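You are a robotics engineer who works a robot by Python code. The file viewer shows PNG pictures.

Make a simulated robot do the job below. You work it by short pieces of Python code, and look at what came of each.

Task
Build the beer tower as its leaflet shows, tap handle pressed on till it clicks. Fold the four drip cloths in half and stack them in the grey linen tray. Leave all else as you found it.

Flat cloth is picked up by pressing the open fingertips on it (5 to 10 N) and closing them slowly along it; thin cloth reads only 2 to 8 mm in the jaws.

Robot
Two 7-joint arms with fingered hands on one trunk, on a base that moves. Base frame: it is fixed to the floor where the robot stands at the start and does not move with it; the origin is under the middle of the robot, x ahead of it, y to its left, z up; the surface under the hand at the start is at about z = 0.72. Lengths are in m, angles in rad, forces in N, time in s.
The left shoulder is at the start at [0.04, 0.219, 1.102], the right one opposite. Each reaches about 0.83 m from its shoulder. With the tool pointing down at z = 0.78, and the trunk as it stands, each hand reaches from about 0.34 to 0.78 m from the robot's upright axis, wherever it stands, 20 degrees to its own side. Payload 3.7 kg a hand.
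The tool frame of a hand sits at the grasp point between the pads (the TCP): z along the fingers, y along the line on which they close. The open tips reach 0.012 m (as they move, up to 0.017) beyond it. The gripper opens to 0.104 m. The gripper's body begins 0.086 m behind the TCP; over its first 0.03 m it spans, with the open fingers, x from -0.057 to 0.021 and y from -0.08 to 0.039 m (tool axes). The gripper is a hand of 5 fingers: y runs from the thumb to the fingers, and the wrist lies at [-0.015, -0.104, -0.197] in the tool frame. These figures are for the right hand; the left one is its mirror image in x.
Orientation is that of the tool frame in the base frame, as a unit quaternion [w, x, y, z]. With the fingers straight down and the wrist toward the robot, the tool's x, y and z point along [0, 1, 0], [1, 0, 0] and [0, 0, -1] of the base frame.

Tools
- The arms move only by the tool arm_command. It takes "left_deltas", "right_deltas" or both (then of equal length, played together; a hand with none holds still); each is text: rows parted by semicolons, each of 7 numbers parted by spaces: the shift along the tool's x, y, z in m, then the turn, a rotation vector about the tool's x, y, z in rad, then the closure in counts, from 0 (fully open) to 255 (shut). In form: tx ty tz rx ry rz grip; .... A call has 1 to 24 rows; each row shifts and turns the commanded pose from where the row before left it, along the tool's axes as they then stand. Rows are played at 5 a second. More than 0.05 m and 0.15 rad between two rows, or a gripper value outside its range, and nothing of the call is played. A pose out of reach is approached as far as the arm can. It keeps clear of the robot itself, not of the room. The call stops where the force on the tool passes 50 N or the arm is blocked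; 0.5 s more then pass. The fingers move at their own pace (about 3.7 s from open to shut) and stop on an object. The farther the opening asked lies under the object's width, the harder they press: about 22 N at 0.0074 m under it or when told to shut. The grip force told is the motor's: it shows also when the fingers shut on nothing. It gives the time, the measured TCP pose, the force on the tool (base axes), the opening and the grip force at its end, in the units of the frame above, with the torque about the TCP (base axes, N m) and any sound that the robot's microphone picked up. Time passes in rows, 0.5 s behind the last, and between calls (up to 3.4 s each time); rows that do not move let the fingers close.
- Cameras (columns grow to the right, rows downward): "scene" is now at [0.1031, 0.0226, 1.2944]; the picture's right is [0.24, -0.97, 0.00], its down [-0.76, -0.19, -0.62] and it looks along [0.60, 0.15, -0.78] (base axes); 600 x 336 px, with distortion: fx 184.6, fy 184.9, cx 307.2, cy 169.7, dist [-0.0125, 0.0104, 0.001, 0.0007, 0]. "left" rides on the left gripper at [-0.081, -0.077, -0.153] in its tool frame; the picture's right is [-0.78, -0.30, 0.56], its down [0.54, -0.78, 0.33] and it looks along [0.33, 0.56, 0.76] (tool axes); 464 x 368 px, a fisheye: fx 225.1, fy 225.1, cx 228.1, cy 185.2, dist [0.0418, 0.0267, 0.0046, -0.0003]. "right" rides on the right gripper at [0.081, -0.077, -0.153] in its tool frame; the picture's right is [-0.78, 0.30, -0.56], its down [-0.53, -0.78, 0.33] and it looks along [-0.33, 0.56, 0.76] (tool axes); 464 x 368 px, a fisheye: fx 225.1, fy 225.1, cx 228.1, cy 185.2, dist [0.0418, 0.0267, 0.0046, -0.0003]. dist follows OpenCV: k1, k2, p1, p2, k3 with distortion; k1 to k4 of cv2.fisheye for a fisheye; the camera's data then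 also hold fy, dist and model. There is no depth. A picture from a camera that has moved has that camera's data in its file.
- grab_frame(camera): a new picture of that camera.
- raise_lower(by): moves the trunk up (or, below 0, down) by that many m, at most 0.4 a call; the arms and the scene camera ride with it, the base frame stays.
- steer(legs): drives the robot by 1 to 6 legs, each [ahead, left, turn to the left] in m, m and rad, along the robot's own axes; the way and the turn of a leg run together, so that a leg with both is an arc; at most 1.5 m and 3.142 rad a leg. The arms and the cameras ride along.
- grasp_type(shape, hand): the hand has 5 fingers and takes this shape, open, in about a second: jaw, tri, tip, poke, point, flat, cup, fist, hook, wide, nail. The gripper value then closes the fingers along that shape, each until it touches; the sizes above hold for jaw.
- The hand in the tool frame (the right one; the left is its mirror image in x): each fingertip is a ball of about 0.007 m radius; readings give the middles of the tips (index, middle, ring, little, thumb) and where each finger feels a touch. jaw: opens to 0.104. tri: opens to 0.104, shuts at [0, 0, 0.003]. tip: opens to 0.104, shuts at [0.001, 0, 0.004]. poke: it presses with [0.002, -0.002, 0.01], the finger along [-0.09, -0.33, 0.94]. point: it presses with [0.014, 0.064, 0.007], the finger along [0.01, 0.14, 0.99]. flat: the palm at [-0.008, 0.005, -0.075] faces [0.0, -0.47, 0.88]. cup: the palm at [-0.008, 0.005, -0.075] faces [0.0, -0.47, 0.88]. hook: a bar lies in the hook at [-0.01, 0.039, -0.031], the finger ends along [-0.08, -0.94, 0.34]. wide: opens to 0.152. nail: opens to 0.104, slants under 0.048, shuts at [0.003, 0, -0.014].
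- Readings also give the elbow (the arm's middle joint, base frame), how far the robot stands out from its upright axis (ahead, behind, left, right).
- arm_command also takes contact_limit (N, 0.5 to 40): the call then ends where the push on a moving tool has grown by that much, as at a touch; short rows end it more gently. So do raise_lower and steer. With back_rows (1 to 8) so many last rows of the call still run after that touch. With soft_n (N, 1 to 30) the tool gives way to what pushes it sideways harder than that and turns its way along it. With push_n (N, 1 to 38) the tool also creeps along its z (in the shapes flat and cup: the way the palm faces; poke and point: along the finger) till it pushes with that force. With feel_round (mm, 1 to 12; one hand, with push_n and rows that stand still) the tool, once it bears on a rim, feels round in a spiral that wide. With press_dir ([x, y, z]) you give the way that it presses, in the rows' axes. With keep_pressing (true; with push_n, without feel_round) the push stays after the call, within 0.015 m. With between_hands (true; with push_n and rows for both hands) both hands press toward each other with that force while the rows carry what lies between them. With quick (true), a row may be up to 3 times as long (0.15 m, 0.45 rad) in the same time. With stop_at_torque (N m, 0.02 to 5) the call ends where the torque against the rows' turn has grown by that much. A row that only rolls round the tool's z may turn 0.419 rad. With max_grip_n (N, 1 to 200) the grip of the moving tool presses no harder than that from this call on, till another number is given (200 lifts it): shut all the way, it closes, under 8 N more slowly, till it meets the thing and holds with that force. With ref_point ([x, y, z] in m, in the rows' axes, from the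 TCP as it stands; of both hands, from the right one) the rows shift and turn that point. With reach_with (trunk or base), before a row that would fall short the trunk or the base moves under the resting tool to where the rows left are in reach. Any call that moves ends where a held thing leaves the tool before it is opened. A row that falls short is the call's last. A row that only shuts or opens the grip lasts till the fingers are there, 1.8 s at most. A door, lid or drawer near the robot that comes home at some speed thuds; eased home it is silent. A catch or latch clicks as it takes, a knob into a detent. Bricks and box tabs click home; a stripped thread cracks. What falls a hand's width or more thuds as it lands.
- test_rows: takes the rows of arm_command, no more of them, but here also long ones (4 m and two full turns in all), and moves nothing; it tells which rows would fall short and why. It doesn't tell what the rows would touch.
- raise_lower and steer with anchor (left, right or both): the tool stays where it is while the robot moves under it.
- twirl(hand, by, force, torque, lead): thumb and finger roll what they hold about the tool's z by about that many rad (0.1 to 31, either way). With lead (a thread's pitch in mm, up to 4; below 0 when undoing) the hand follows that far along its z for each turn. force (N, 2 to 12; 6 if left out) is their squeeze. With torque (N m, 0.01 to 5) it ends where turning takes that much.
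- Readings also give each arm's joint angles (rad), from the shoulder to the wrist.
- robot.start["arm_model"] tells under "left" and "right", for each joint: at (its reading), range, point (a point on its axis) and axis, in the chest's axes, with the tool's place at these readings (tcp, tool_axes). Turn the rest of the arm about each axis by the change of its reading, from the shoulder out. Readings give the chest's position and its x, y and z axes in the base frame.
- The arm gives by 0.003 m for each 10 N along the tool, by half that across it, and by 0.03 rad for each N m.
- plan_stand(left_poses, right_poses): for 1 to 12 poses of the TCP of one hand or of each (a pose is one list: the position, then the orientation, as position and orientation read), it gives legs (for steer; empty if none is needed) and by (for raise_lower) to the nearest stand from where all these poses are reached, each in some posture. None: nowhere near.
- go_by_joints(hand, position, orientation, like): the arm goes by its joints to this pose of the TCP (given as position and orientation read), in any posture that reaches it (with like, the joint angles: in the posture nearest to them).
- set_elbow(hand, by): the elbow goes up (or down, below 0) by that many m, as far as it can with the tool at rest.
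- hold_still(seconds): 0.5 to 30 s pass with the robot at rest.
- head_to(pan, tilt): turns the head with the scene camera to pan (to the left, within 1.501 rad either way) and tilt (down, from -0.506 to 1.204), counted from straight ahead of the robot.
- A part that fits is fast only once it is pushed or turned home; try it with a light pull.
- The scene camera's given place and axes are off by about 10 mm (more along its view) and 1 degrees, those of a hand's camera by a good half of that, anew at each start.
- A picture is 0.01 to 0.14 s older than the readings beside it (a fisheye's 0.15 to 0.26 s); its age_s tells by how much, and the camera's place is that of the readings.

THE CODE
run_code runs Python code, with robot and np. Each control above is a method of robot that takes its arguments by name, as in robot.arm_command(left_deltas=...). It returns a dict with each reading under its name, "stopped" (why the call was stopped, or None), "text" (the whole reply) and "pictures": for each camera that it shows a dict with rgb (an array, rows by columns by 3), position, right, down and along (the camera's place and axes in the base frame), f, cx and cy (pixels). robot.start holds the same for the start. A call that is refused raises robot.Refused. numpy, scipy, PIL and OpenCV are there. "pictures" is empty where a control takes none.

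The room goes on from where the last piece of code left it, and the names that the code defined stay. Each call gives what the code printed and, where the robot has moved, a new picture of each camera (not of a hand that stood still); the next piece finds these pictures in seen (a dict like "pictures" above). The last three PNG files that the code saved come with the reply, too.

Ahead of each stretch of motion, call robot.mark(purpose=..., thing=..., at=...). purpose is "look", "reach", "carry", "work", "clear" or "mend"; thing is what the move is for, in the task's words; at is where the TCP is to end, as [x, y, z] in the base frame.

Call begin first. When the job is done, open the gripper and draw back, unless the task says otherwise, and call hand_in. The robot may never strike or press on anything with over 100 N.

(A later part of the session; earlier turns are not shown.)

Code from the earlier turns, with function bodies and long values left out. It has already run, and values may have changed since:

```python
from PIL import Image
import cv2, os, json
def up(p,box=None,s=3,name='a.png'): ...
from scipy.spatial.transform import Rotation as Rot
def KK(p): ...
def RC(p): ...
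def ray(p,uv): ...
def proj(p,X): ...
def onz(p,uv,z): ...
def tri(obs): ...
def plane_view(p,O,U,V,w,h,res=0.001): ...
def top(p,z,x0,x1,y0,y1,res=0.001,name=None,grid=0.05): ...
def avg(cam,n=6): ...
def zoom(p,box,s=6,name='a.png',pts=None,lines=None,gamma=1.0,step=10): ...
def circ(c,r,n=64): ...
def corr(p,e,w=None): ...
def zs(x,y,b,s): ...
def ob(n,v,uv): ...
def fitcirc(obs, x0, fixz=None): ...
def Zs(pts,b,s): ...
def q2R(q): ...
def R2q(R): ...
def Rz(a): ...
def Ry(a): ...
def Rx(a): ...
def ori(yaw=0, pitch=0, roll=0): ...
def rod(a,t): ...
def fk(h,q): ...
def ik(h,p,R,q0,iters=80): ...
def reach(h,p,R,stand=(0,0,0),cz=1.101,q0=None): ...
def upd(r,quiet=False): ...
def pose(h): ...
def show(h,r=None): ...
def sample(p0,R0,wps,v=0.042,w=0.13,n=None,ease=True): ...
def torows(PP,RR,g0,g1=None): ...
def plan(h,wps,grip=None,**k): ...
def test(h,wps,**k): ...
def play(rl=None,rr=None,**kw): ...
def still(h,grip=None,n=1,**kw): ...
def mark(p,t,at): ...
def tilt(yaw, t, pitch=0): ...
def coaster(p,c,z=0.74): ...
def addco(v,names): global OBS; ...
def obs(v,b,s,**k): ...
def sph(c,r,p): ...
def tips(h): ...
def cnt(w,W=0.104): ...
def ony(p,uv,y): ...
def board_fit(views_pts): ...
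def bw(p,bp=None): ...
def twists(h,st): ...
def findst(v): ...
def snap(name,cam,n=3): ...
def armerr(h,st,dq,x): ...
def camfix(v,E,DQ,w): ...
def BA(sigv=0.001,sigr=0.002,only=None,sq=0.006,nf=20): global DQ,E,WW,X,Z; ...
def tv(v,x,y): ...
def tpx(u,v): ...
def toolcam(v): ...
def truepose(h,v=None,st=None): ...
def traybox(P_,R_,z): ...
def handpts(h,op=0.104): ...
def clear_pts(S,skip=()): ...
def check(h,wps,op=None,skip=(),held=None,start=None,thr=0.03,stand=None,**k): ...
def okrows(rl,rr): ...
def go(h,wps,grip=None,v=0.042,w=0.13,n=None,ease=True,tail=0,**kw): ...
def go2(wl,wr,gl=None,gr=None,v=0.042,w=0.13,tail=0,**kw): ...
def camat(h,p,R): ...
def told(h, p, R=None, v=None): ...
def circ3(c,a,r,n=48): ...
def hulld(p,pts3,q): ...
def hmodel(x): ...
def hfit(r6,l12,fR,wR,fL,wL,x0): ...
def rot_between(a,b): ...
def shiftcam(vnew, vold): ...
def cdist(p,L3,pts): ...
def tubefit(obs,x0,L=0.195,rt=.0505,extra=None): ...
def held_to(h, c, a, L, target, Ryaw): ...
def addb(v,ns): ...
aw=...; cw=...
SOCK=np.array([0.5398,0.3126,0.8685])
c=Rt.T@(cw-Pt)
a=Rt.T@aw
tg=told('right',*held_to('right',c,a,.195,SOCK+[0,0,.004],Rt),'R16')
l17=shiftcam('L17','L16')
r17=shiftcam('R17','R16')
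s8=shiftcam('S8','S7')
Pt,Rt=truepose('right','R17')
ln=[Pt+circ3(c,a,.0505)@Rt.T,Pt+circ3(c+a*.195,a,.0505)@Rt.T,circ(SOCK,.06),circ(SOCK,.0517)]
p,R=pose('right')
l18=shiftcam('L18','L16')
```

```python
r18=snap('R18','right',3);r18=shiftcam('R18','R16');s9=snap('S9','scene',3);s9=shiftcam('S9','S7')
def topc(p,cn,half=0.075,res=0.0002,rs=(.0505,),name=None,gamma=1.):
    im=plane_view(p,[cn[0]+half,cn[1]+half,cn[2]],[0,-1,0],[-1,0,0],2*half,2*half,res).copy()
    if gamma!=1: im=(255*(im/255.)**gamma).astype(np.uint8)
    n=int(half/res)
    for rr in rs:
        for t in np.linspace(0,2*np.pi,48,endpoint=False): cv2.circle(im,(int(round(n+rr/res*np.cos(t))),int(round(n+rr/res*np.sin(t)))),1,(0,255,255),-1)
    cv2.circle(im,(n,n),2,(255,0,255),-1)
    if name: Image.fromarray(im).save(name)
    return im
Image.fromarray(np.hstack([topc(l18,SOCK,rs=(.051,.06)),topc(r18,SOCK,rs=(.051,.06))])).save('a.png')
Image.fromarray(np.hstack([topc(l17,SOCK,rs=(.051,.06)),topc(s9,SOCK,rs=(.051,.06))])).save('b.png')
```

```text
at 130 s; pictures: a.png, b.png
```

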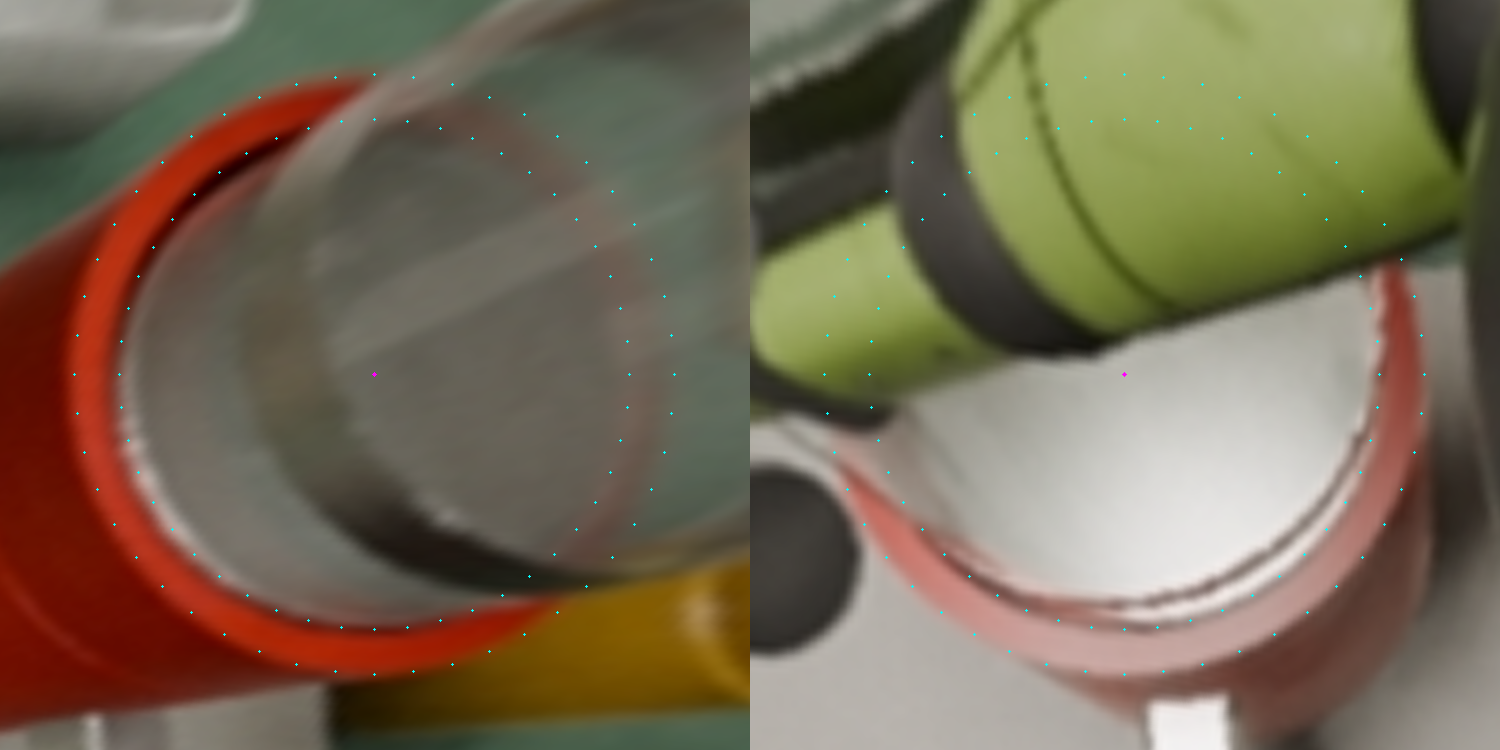

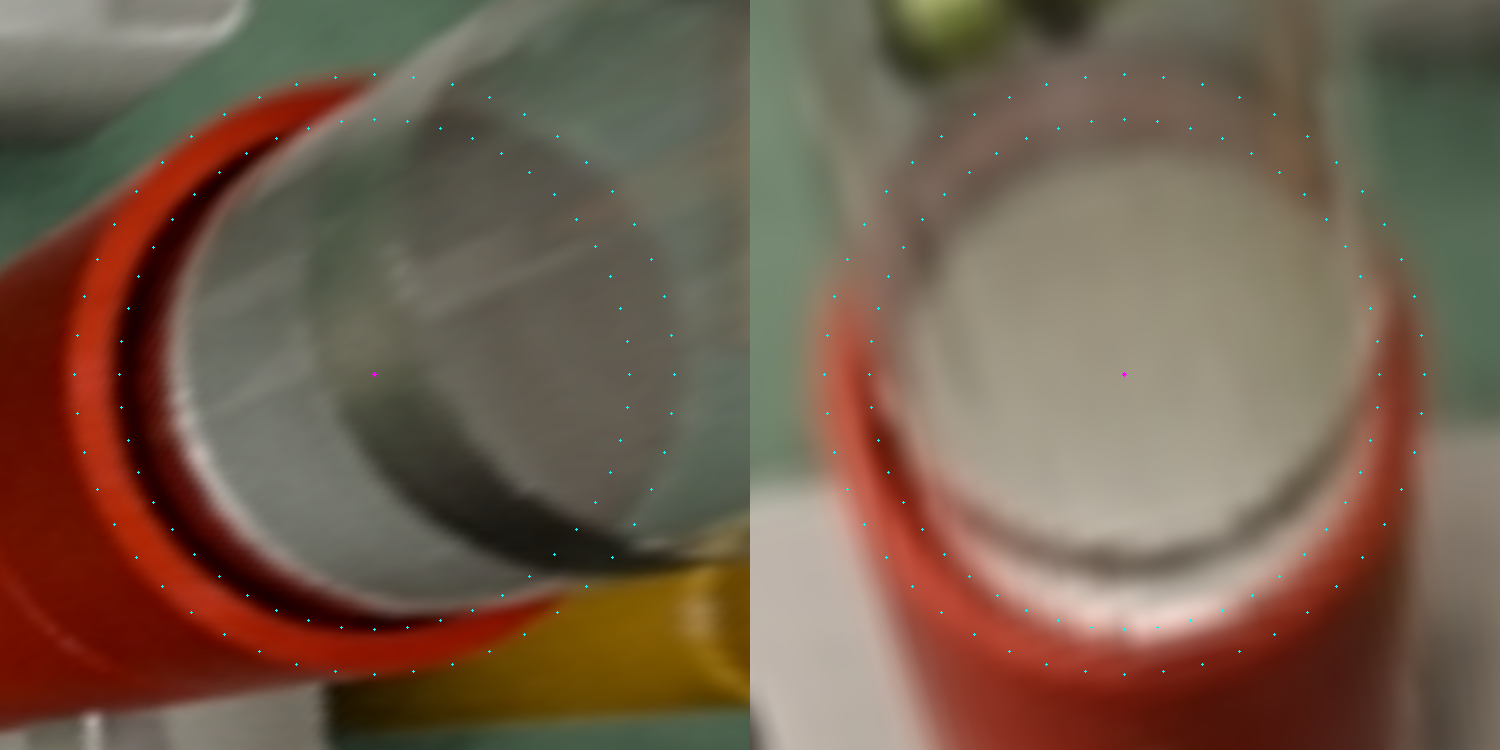

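```python
p,R=pose('right')
d=np.array([0.0006,0.0019,0])
r=go('right',[(p+[0,0,0.003],None),(p+d+[0,0,0.003],None),(p+d+[0,0,-0.026],None)],v=0.0025,contact_limit=8,ease=False)
print(pose('right')[0]-p)
l19=snap('L19','left',2);l19=shiftcam('L19','L16');r19=snap('R19','right',2);r19=shiftcam('R19','R16')
Image.fromarray(np.hstack([topc(l19,SOCK,rs=(.051,.06)),topc(r19,SOCK,rs=(.051,.06))])).save('a.png')
zoom(l19,(180,0,310,105),8,'b.png',gamma=.8)
```

```text
STOPPED: stopped in row 10 (right hand): the force on the tool changed by as much as was asked; the commanded pose now lies on the row's line, as far along as the tool got
right p [0.5399 0.3075 1.0291] F [-0.3, 0.5, -1.1] T [-0.03, -0.11, 0.01] open 0.0945 gf 22.1 elbow [0.326, -0.0838, 0.9951] q [0.771, 0.396, -1.07, 2.173, 0.077, -1.274, 2.051] t 134.4
    right_touch: [[0.0057, 0.0443, 0.0045], [-0.0099, 0.0436, 0.0062], [-0.0261, 0.0383, 0.0029], -, [0.0001, -0.052, -0.0039]]
    right joints allow a turn about the tool's z of: [1.571, -6.109]
    stopped in row 10 (right hand): the force on the tool changed by as much as was asked; the commanded pose now lies on the row's line, as far along as the tool got
[0.0005 0.0011 0.0001]
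at 135 s; pictures: scene, a.png, b.png
```

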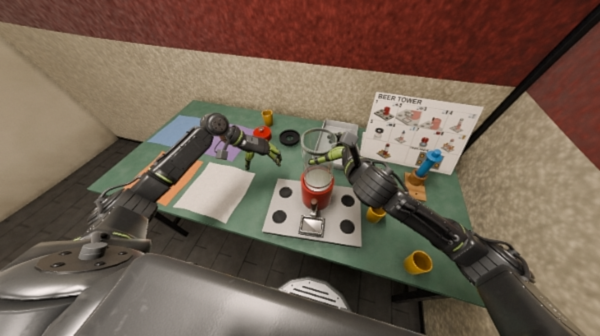

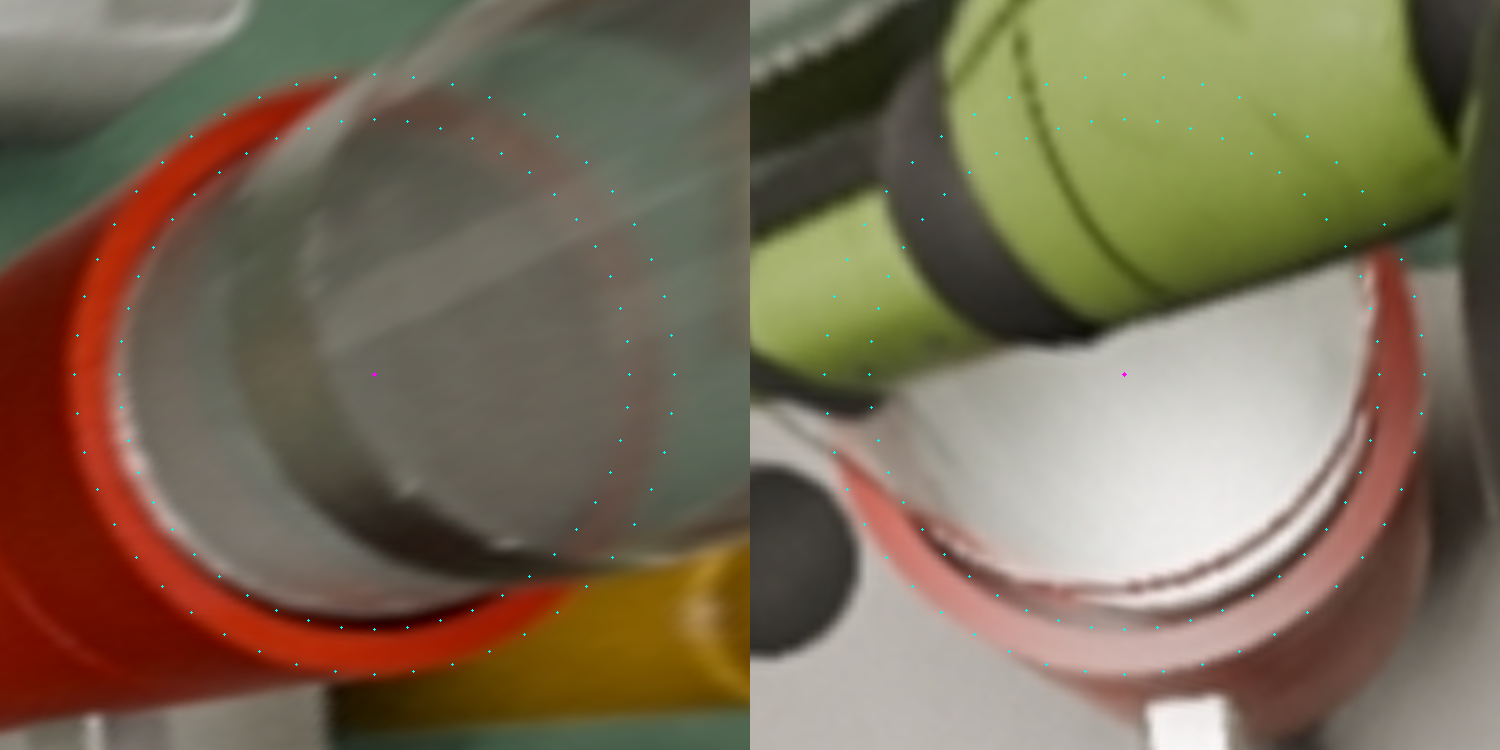

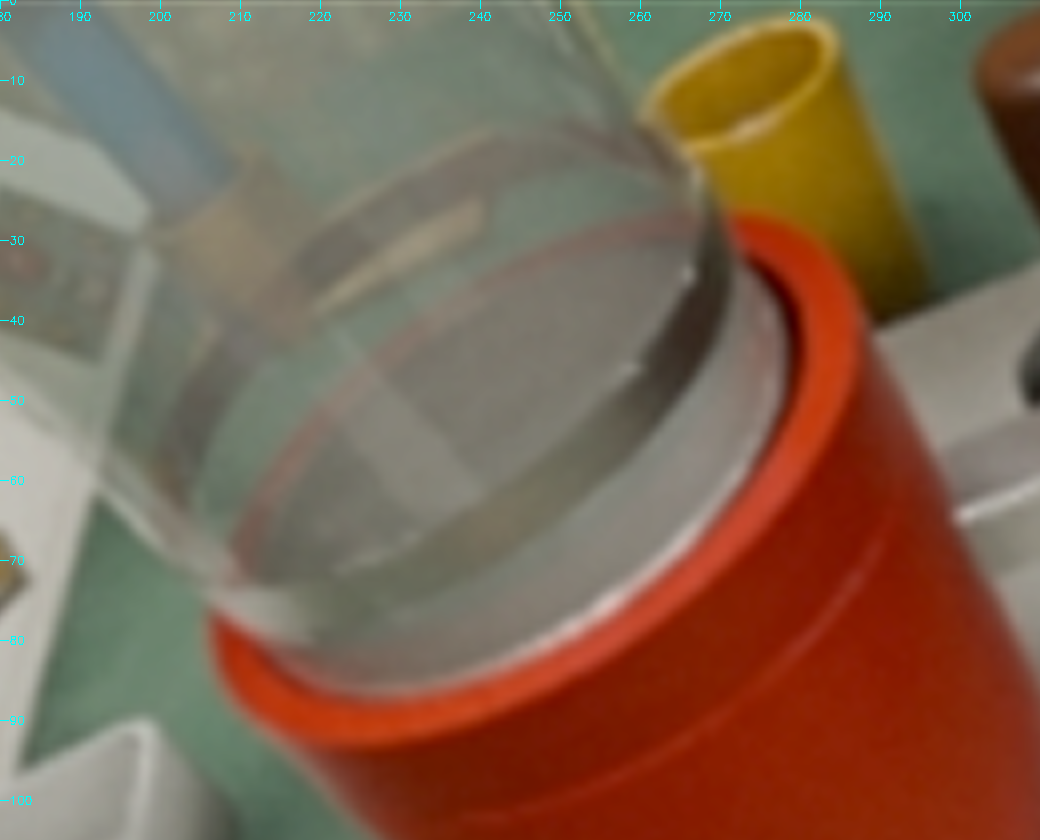

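```python
p,R=pose('right')
d=np.array([-0.0016,-0.0011,0])
r=go('right',[(p+[0,0,0.002],None),(p+d+[0,0,0.002],None),(p+d+[0,0,0.0005],None)],v=0.002,ease=False)
print(pose('right')[0]-p)
l20=snap('L20','left',2);l20=shiftcam('L20','L16');r20=snap('R20','right',2);r20=shiftcam('R20','R16')
Image.fromarray(np.hstack([topc(l20,SOCK,rs=(.051,.06)),topc(r20,SOCK,rs=(.051,.06))])).save('a.png')
```

```text
right p [0.5386 0.3073 1.0295] F [-0.2, 0.1, -2.8] T [-0.03, 0.02, 0.01] open 0.091 gf 16.8 elbow [0.326, -0.0838, 0.9951] q [0.77, 0.394, -1.065, 2.178, 0.087, -1.283, 2.053] t 138.0
    right_touch: [[0.0067, 0.0455, 0.0046], [-0.0104, 0.0441, 0.0062], [-0.0268, 0.0402, 0.0034], -, [0.0022, -0.0458, -0.0157]]
    right joints allow a turn about the tool's z of: [1.396, -6.109]
[-0.0013 -0.0002  0.0004]
at 139 s; pictures: scene, a.png
```

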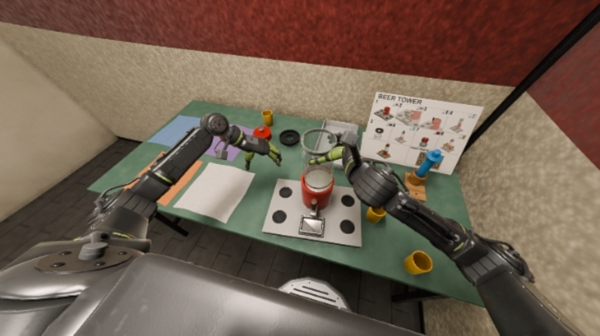

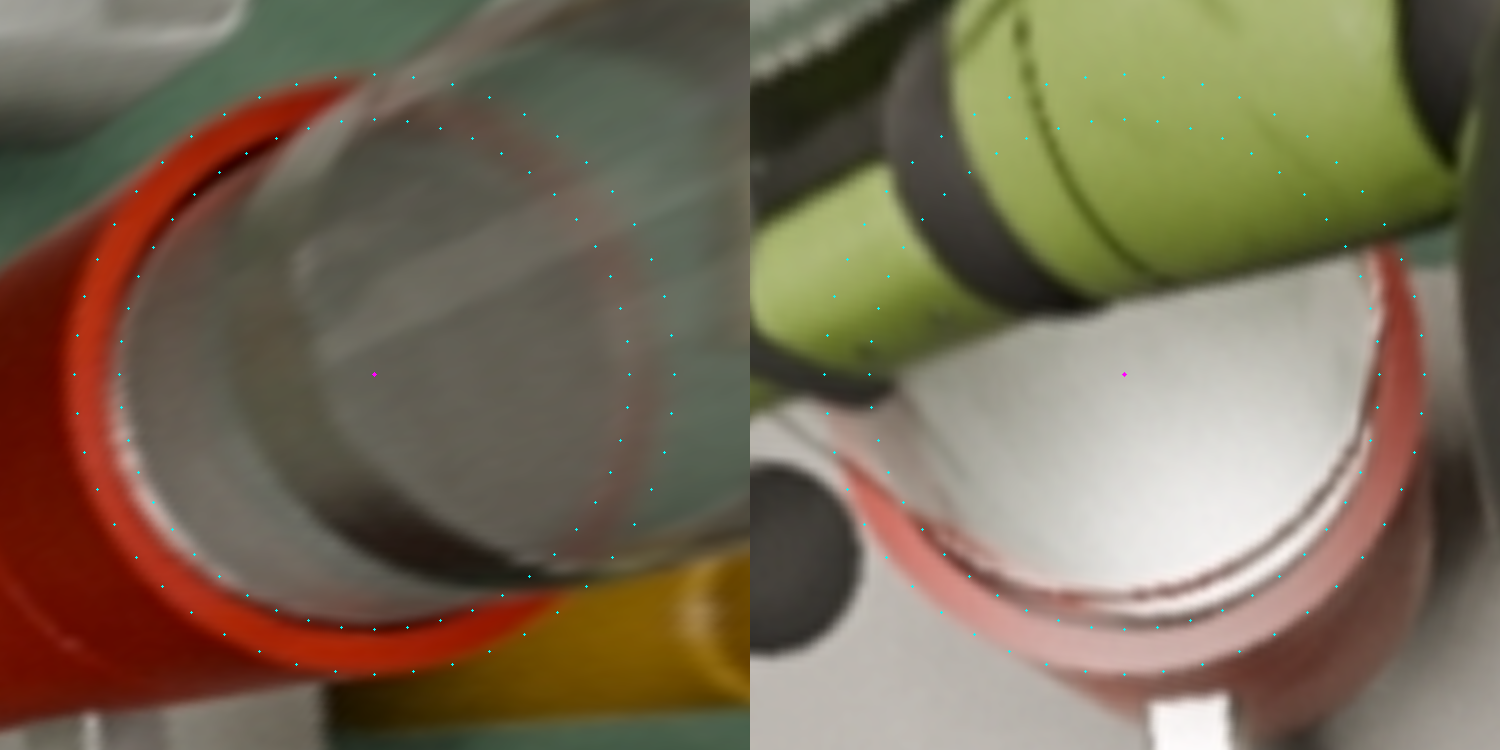

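```python
p,R=pose('right')
r=go('right',[(p+[0,0,-0.026],None)],v=0.003,contact_limit=8,ease=False)
print(pose('right')[0]-p)
l21=snap('L21','left',2);l21=shiftcam('L21','L16');r21=snap('R21','right',2);r21=shiftcam('R21','R16')
Image.fromarray(np.hstack([topc(l21,SOCK,rs=(.051,.06)),topc(r21,SOCK,rs=(.051,.06))])).save('a.png')
zoom(l21,(180,0,310,105),8,'b.png',gamma=.8)
```

```text
STOPPED: stopped in row 4 (right hand): the force on the tool changed by as much as was asked; the commanded pose now lies on the row's line, as far along as the tool got
right p [0.5384 0.3071 1.0282] F [-0.7, 1.4, 1.6] T [-0.05, -0.1, -0.05] open 0.095 gf 22.3 elbow [0.3228, -0.084, 0.9929] q [0.759, 0.396, -1.063, 2.176, 0.077, -1.271, 2.046] t 142.1
    right_touch: [[0.0074, 0.0449, 0.0042], [-0.0097, 0.0432, 0.0062], [-0.0262, 0.0389, 0.0026], -, [0.0012, -0.0505, -0.0052]]
    right joints allow a turn about the tool's z of: [1.571, -6.109]
    stopped in row 4 (right hand): the force on the tool changed by as much as was asked; the commanded pose now lies on the row's line, as far along as the tool got
[-0.0002 -0.0002 -0.0013]
at 143 s; pictures: scene, a.png, b.png
```

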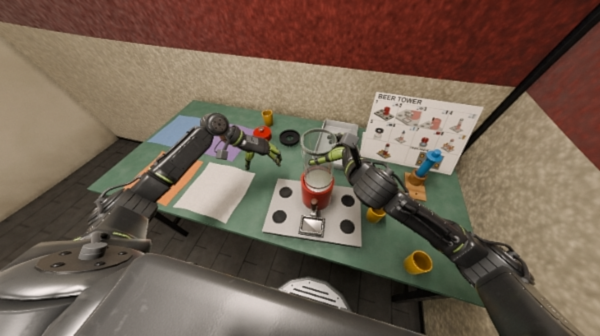

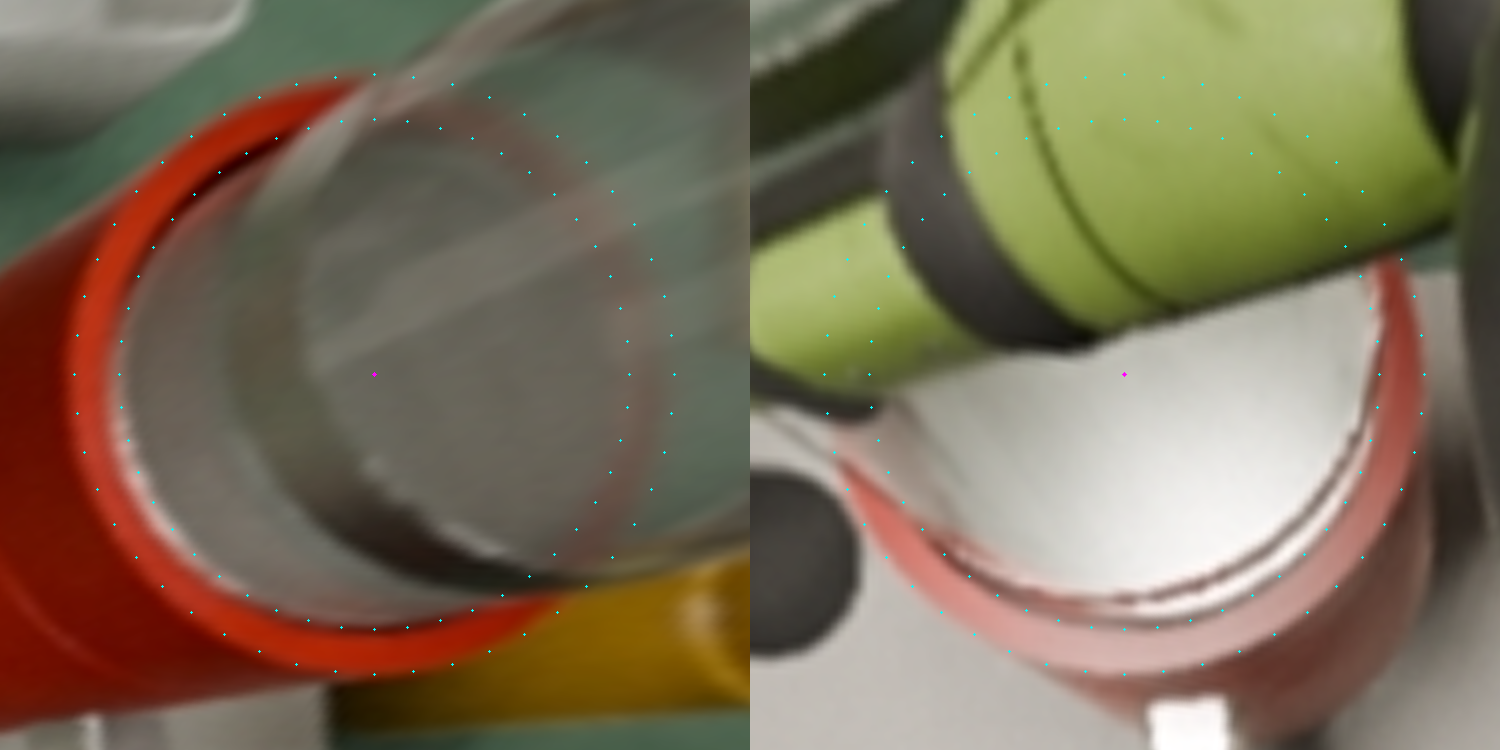

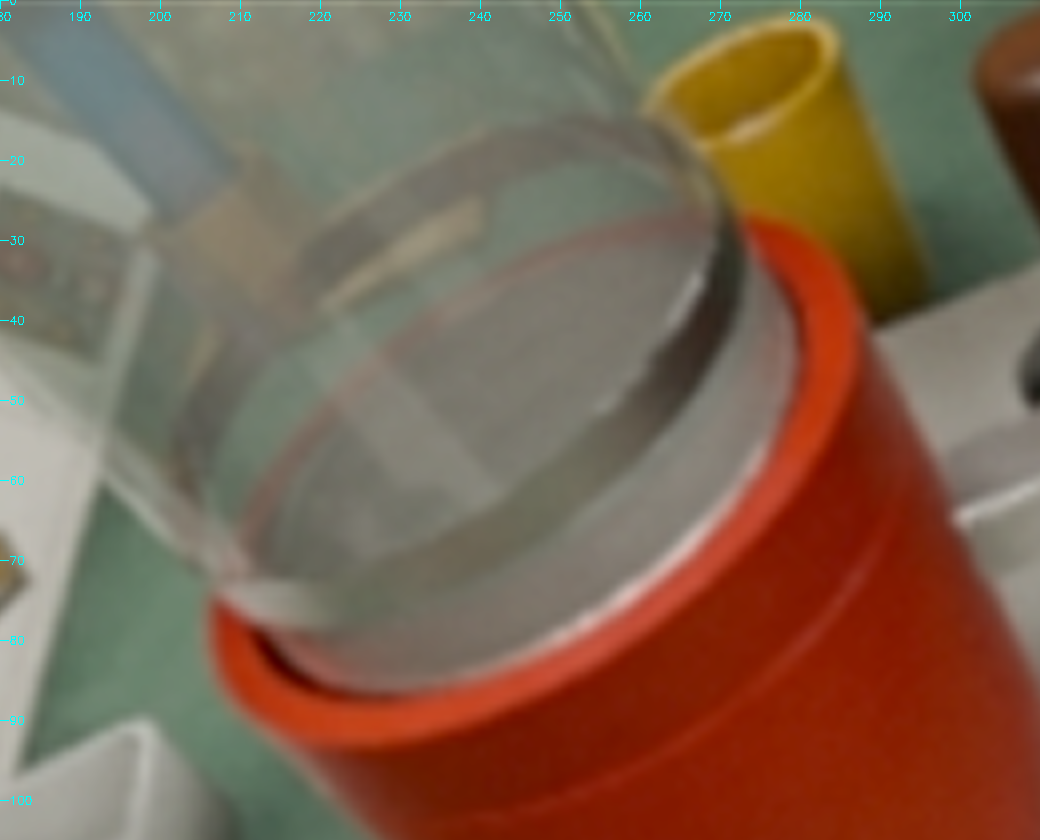

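```python
p,R=pose('right')
d=np.array([-0.0012,0.003,0])
r=go('right',[(p+[0,0,0.0012],None),(p+d+[0,0,0.0012],None),(p+d+[0,0,-0.025],None)],v=0.002,contact_limit=8,ease=False)
print(pose('right')[0]-p)
l22=snap('L22','left',2);l22=shiftcam('L22','L16');r22=snap('R22','right',2);r22=shiftcam('R22','R16');s10=snap('S10','scene',3);s10=shiftcam('S10','S7')
Image.fromarray(np.hstack([topc(l22,SOCK,rs=(.051,.06)),topc(s10,SOCK,rs=(.051,.06))])).save('a.png')
zoom(l22,(180,0,310,105),8,'b.png',gamma=.8)
```

```text
STOPPED: stopped in row 11 (right hand): the force on the tool changed by as much as was asked; the commanded pose now lies on the row's line, as far along as the tool got
right p [0.5377 0.3094 1.0276] F [-0.1, 1.1, 1.6] T [-0.07, -0.1, 0.01] open 0.095 gf 22.0 elbow [0.324, -0.0798, 0.9911] q [0.756, 0.38, -1.063, 2.175, 0.066, -1.286, 2.04] t 147.5
    right_touch: [[0.006, 0.0439, 0.004], [-0.0104, 0.0432, 0.0059], [-0.0259, 0.0391, 0.0036], -, [0.0006, -0.0514, -0.0047]]
    right joints allow a turn about the tool's z of: [1.396, -6.109]
    stopped in row 11 (right hand): the force on the tool changed by as much as was asked; the commanded pose now lies on the row's line, as far along as the tool got
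[-0.0007  0.0023 -0.0006]
at 149 s; pictures: scene, a.png, b.png
```

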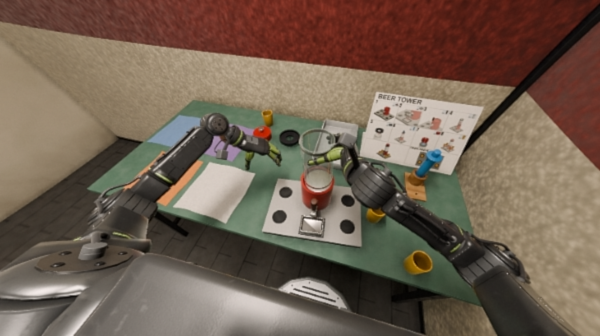

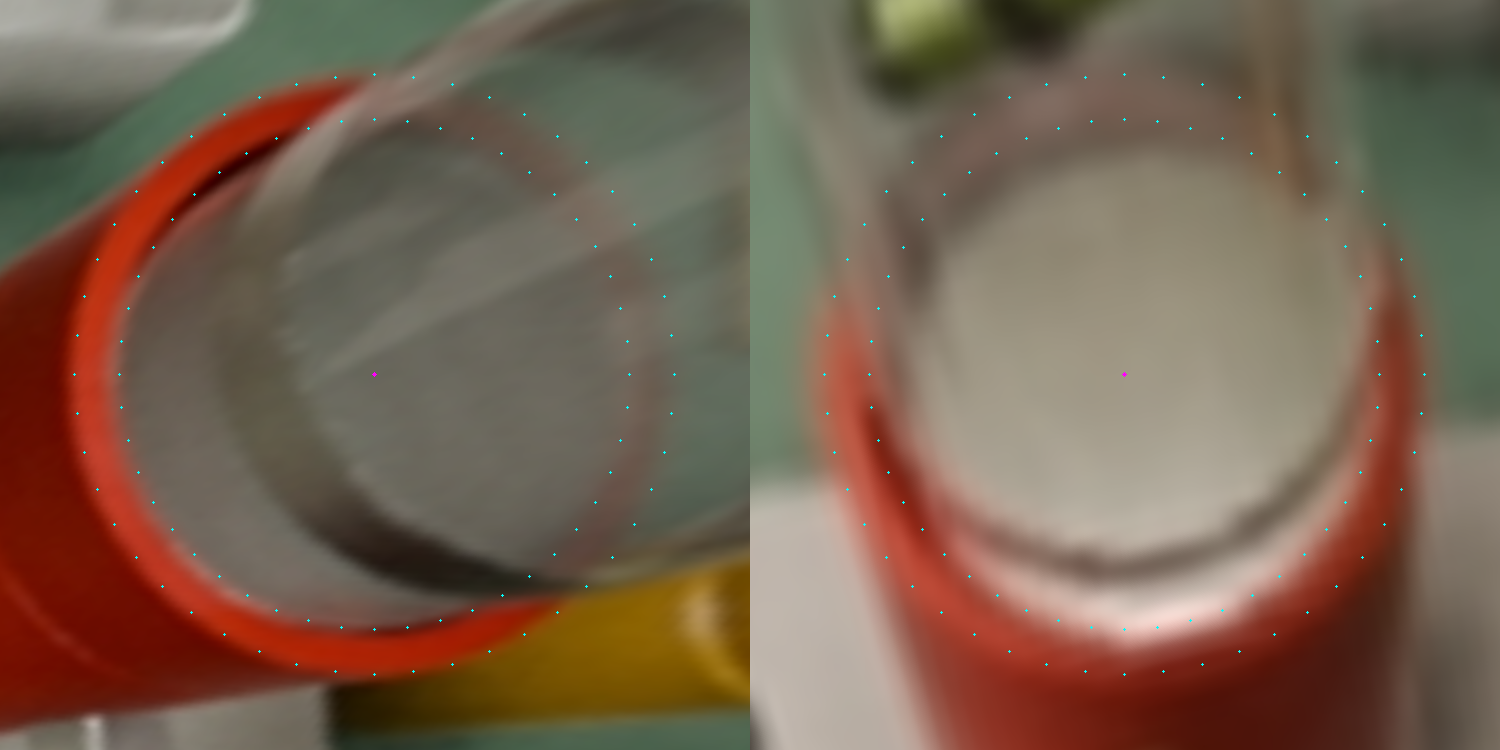

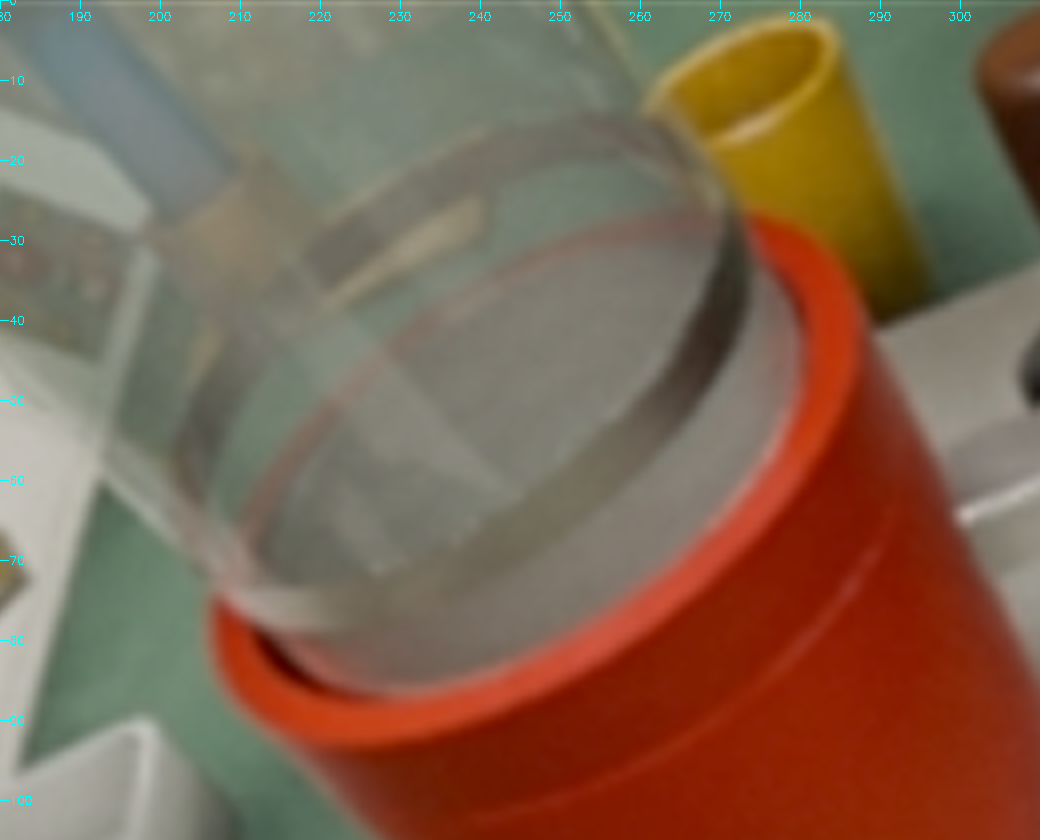

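```python
Pt,Rt=truepose('right','R22');ln=[Pt+circ3(c,a,.0505)@Rt.T,Pt+circ3(c+a*.195,a,.0505)@Rt.T]
zoom(r22,(120,130,340,350),4,'a.png',gamma=.8,lines=ln)
zoom(s10,(285,110,355,205),10,'b.png',gamma=.9,lines=[circ(SOCK+[0,0,.195],.0505)])
zoom(l22,(130,0,310,105),6,'c.png',gamma=.9,lines=[np.array([SOCK+[.0505*np.cos(t),.0505*np.sin(t),z] for z in np.linspace(0,.1,10)]) for t in np.radians([6,-151])])
```

```text
at 149 s; pictures: a.png, b.png, c.png
```

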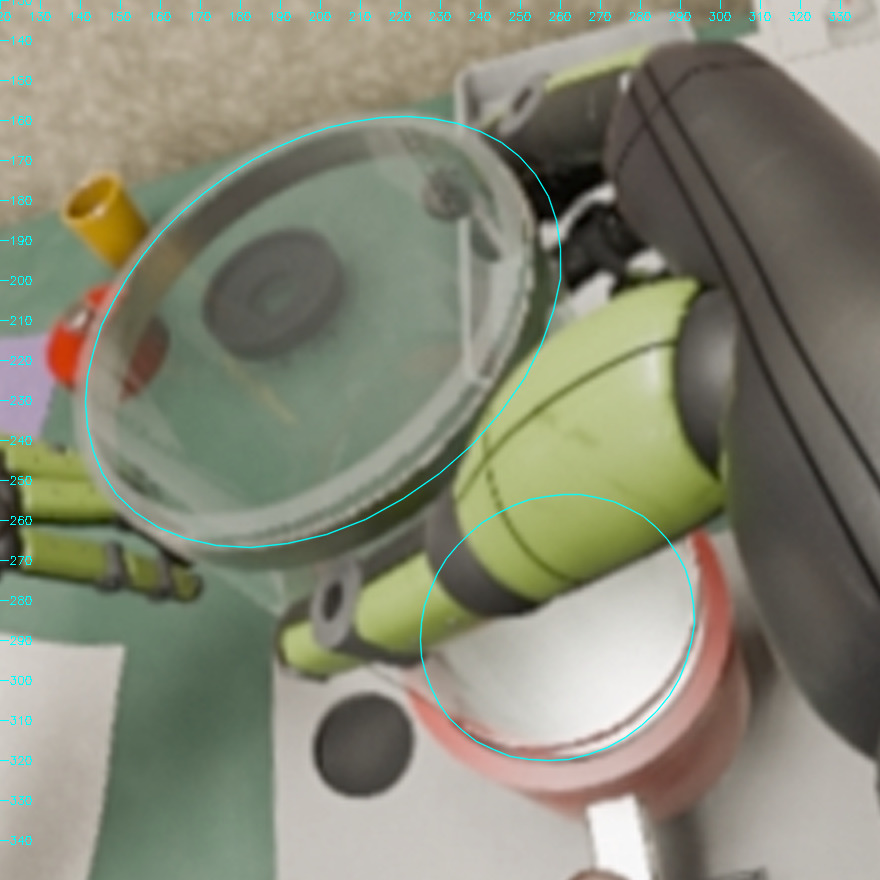

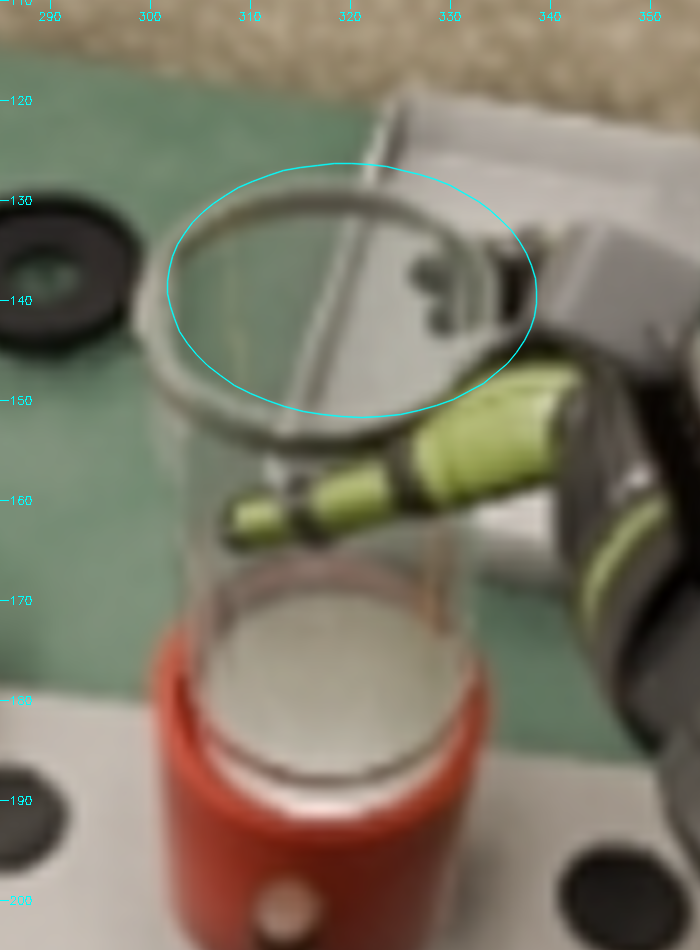

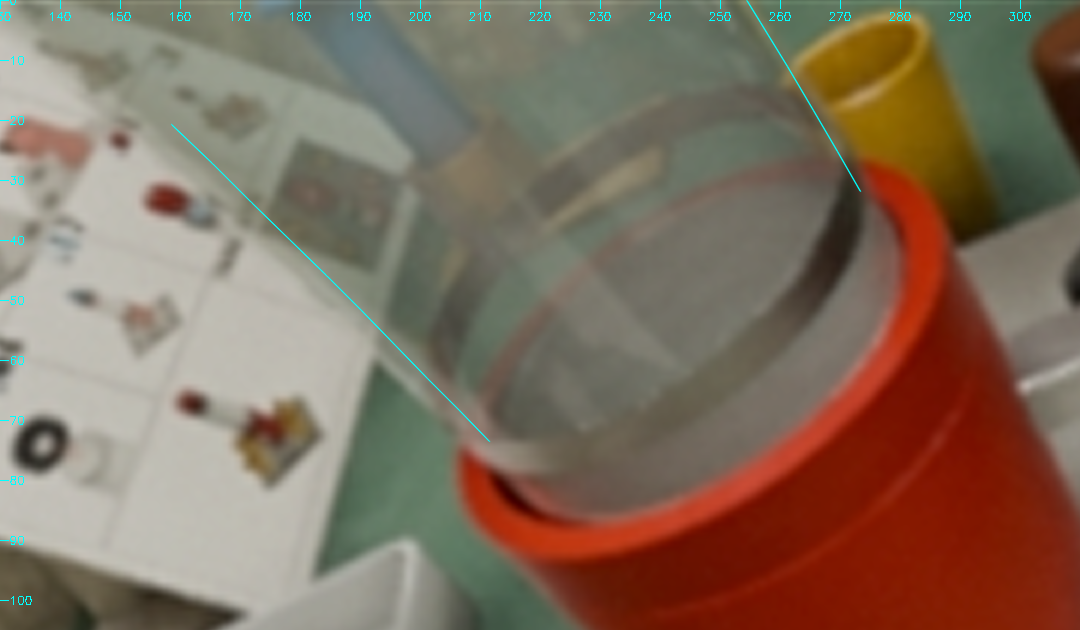

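```python
cw,aw=tubefit([(r22,Zs([(72,420),(100,320),(170,220),(290,142),(400,113),(485,133),(533,215),(525,320),(450,440),(335,518),(215,540),(110,497)],(120,130),4),Zs([(706,600),(683,690),(615,745),(535,760)],(120,130),4)),
 (s10,Zs([(133,315),(165,235),(240,195),(320,185),(420,205),(500,285),(440,400),(310,440),(200,405)],(285,110),10),Zs([(225,780),(310,817),(390,795),(450,735)],(285,110),10))],(Pt+Rt@c,Rt@a))
bot=cw+aw*.195;print('top-sock',cw-SOCK,'bottom',bot-SOCK,'axis',aw)
print('tool change',Rt.T@(cw-Pt)-c,Rt.T@aw-a)
ln=[circ3(cw,aw,.0505),circ3(bot,aw,.0505),circ3(bot-aw*.03,aw,.0505)]
zoom(r22,(120,130,340,350),4,'a.png',gamma=.8,lines=ln)
zoom(s10,(285,110,355,205),10,'b.png',gamma=.9,lines=ln)
zoom(l22,(130,0,310,105),6,'c.png',gamma=.9,lines=ln)
```

```text
[ 0.5405  0.3196  1.0573 -0.0367  0.006  -0.0004] [-1.6  0.3  0.1  0.8 -0.6 -1.4  0.6 -0.  -0.7 -0.   1.1  0.4 -0.6 -0.3  0.5 -0.4 -1.2 -0.6  0.4  1.   1.2  0.8 -0.1 -1.4 -1.1  0.1 -0.1  0.8  0.9 -0. ]
top-sock [0.0007 0.007  0.1888] bottom [ 0.0018 -0.0003 -0.0061] axis [ 0.0056 -0.0375 -0.9993]
tool change [ 0.0021 -0.0004  0.0026] [-0.0191  0.0071 -0.0311]
at 149 s; pictures: a.png, b.png, c.png
```

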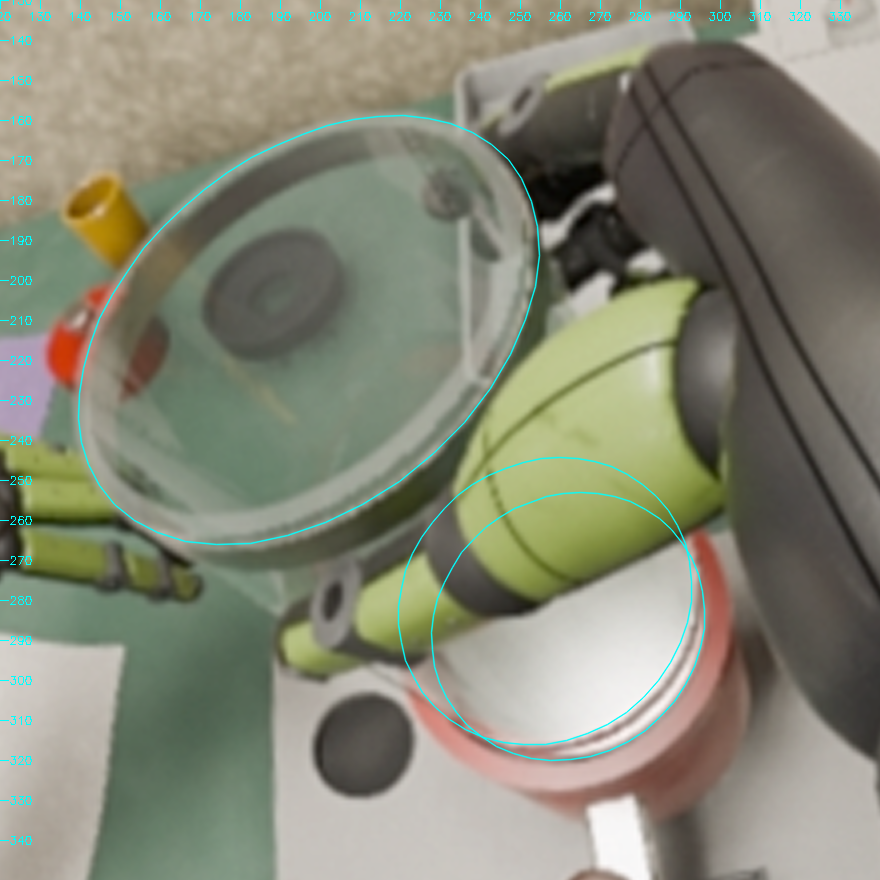

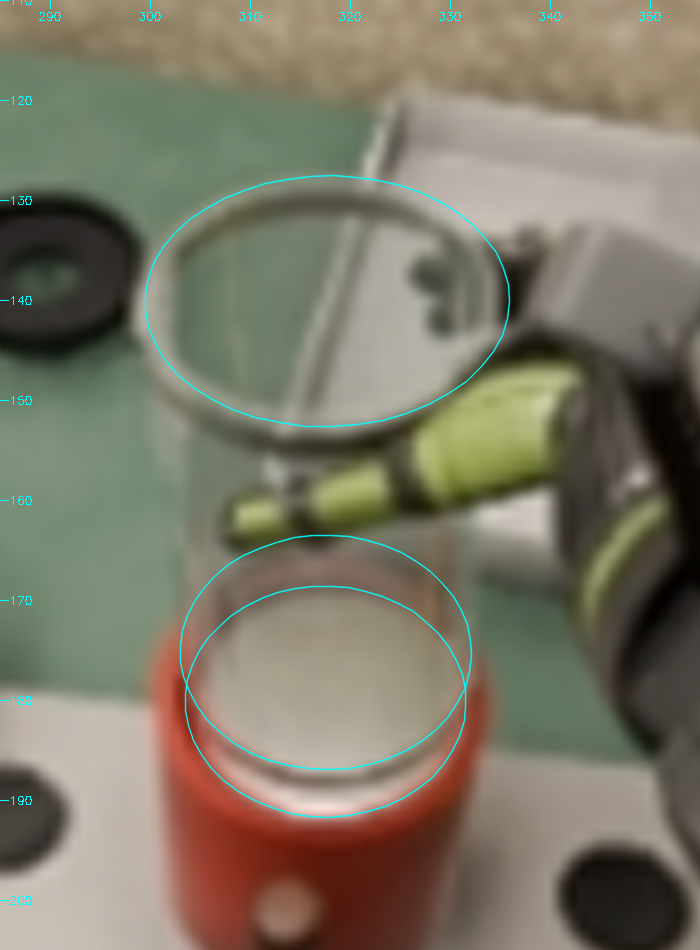

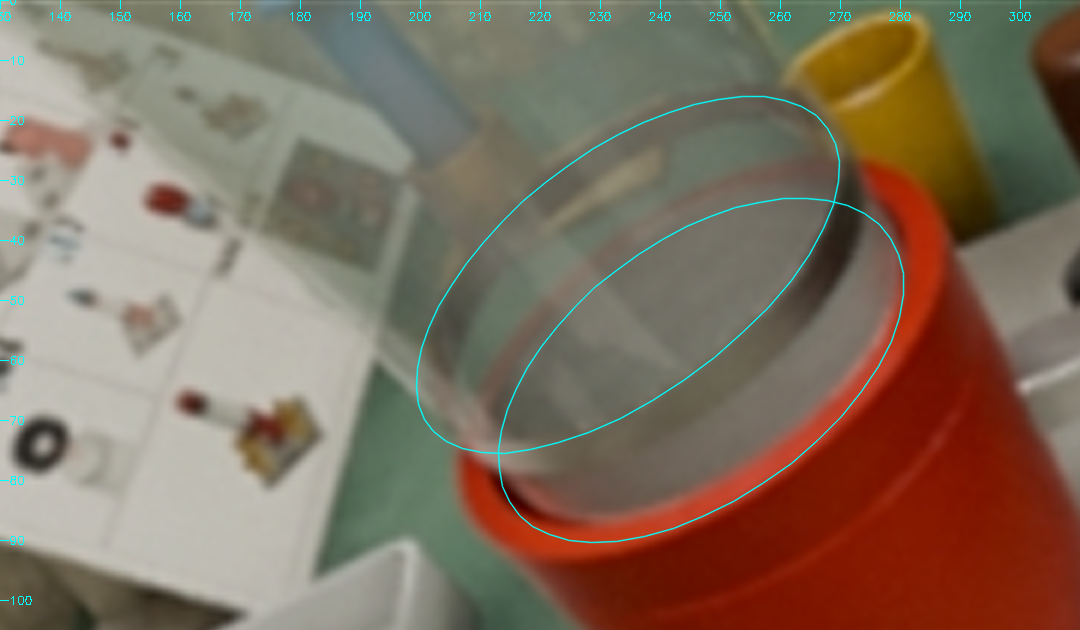

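```python
p,R=pose('right')
foot=p+(np.array([*bot[:2],.868])-Pt)
dR=Rot.from_rotvec([np.radians(2.5),0,0]).as_matrix()
pn=foot+dR@(p-foot)+[-0.0008,0.0012,0.003];print(pn-p)
r=go('right',[(p+[0,0,0.003],None),(pn,dR@R)],v=0.003,w=0.015,ease=False,tail=1)
l23=snap('L23','left',3);l23=shiftcam('L23','L16');r23=snap('R23','right',2);r23=shiftcam('R23','R16');s11=snap('S11','scene',4);s11=shiftcam('S11','S7')
Image.fromarray(np.hstack([topc(l23,SOCK,rs=(.051,.06)),topc(s11,SOCK,rs=(.051,.06))])).save('a.png')
zoom(s11,(285,110,355,205),10,'b.png',gamma=.9,lines=[circ(SOCK+[0,0,.195],.0505)])
```

```text
[-0.0008 -0.0058  0.0026]
right p [0.5367 0.3036 1.0289] F [0.0, 0.2, -3.9] T [-0.05, 0.02, -0.01] open 0.0953 gf 21.9 elbow [0.315, -0.0871, 0.9859] q [0.723, 0.405, -1.038, 2.192, 0.065, -1.246, 2.063] t 151.7
    right_touch: [[0.0045, 0.0439, 0.0038], [-0.0111, 0.0428, 0.0056], [-0.0265, 0.0389, 0.0035], -, [-0.0011, -0.0506, -0.0033]]
    right joints allow a turn about the tool's z of: [1.571, -6.109]
at 153 s; pictures: scene, right, a.png, b.png
```

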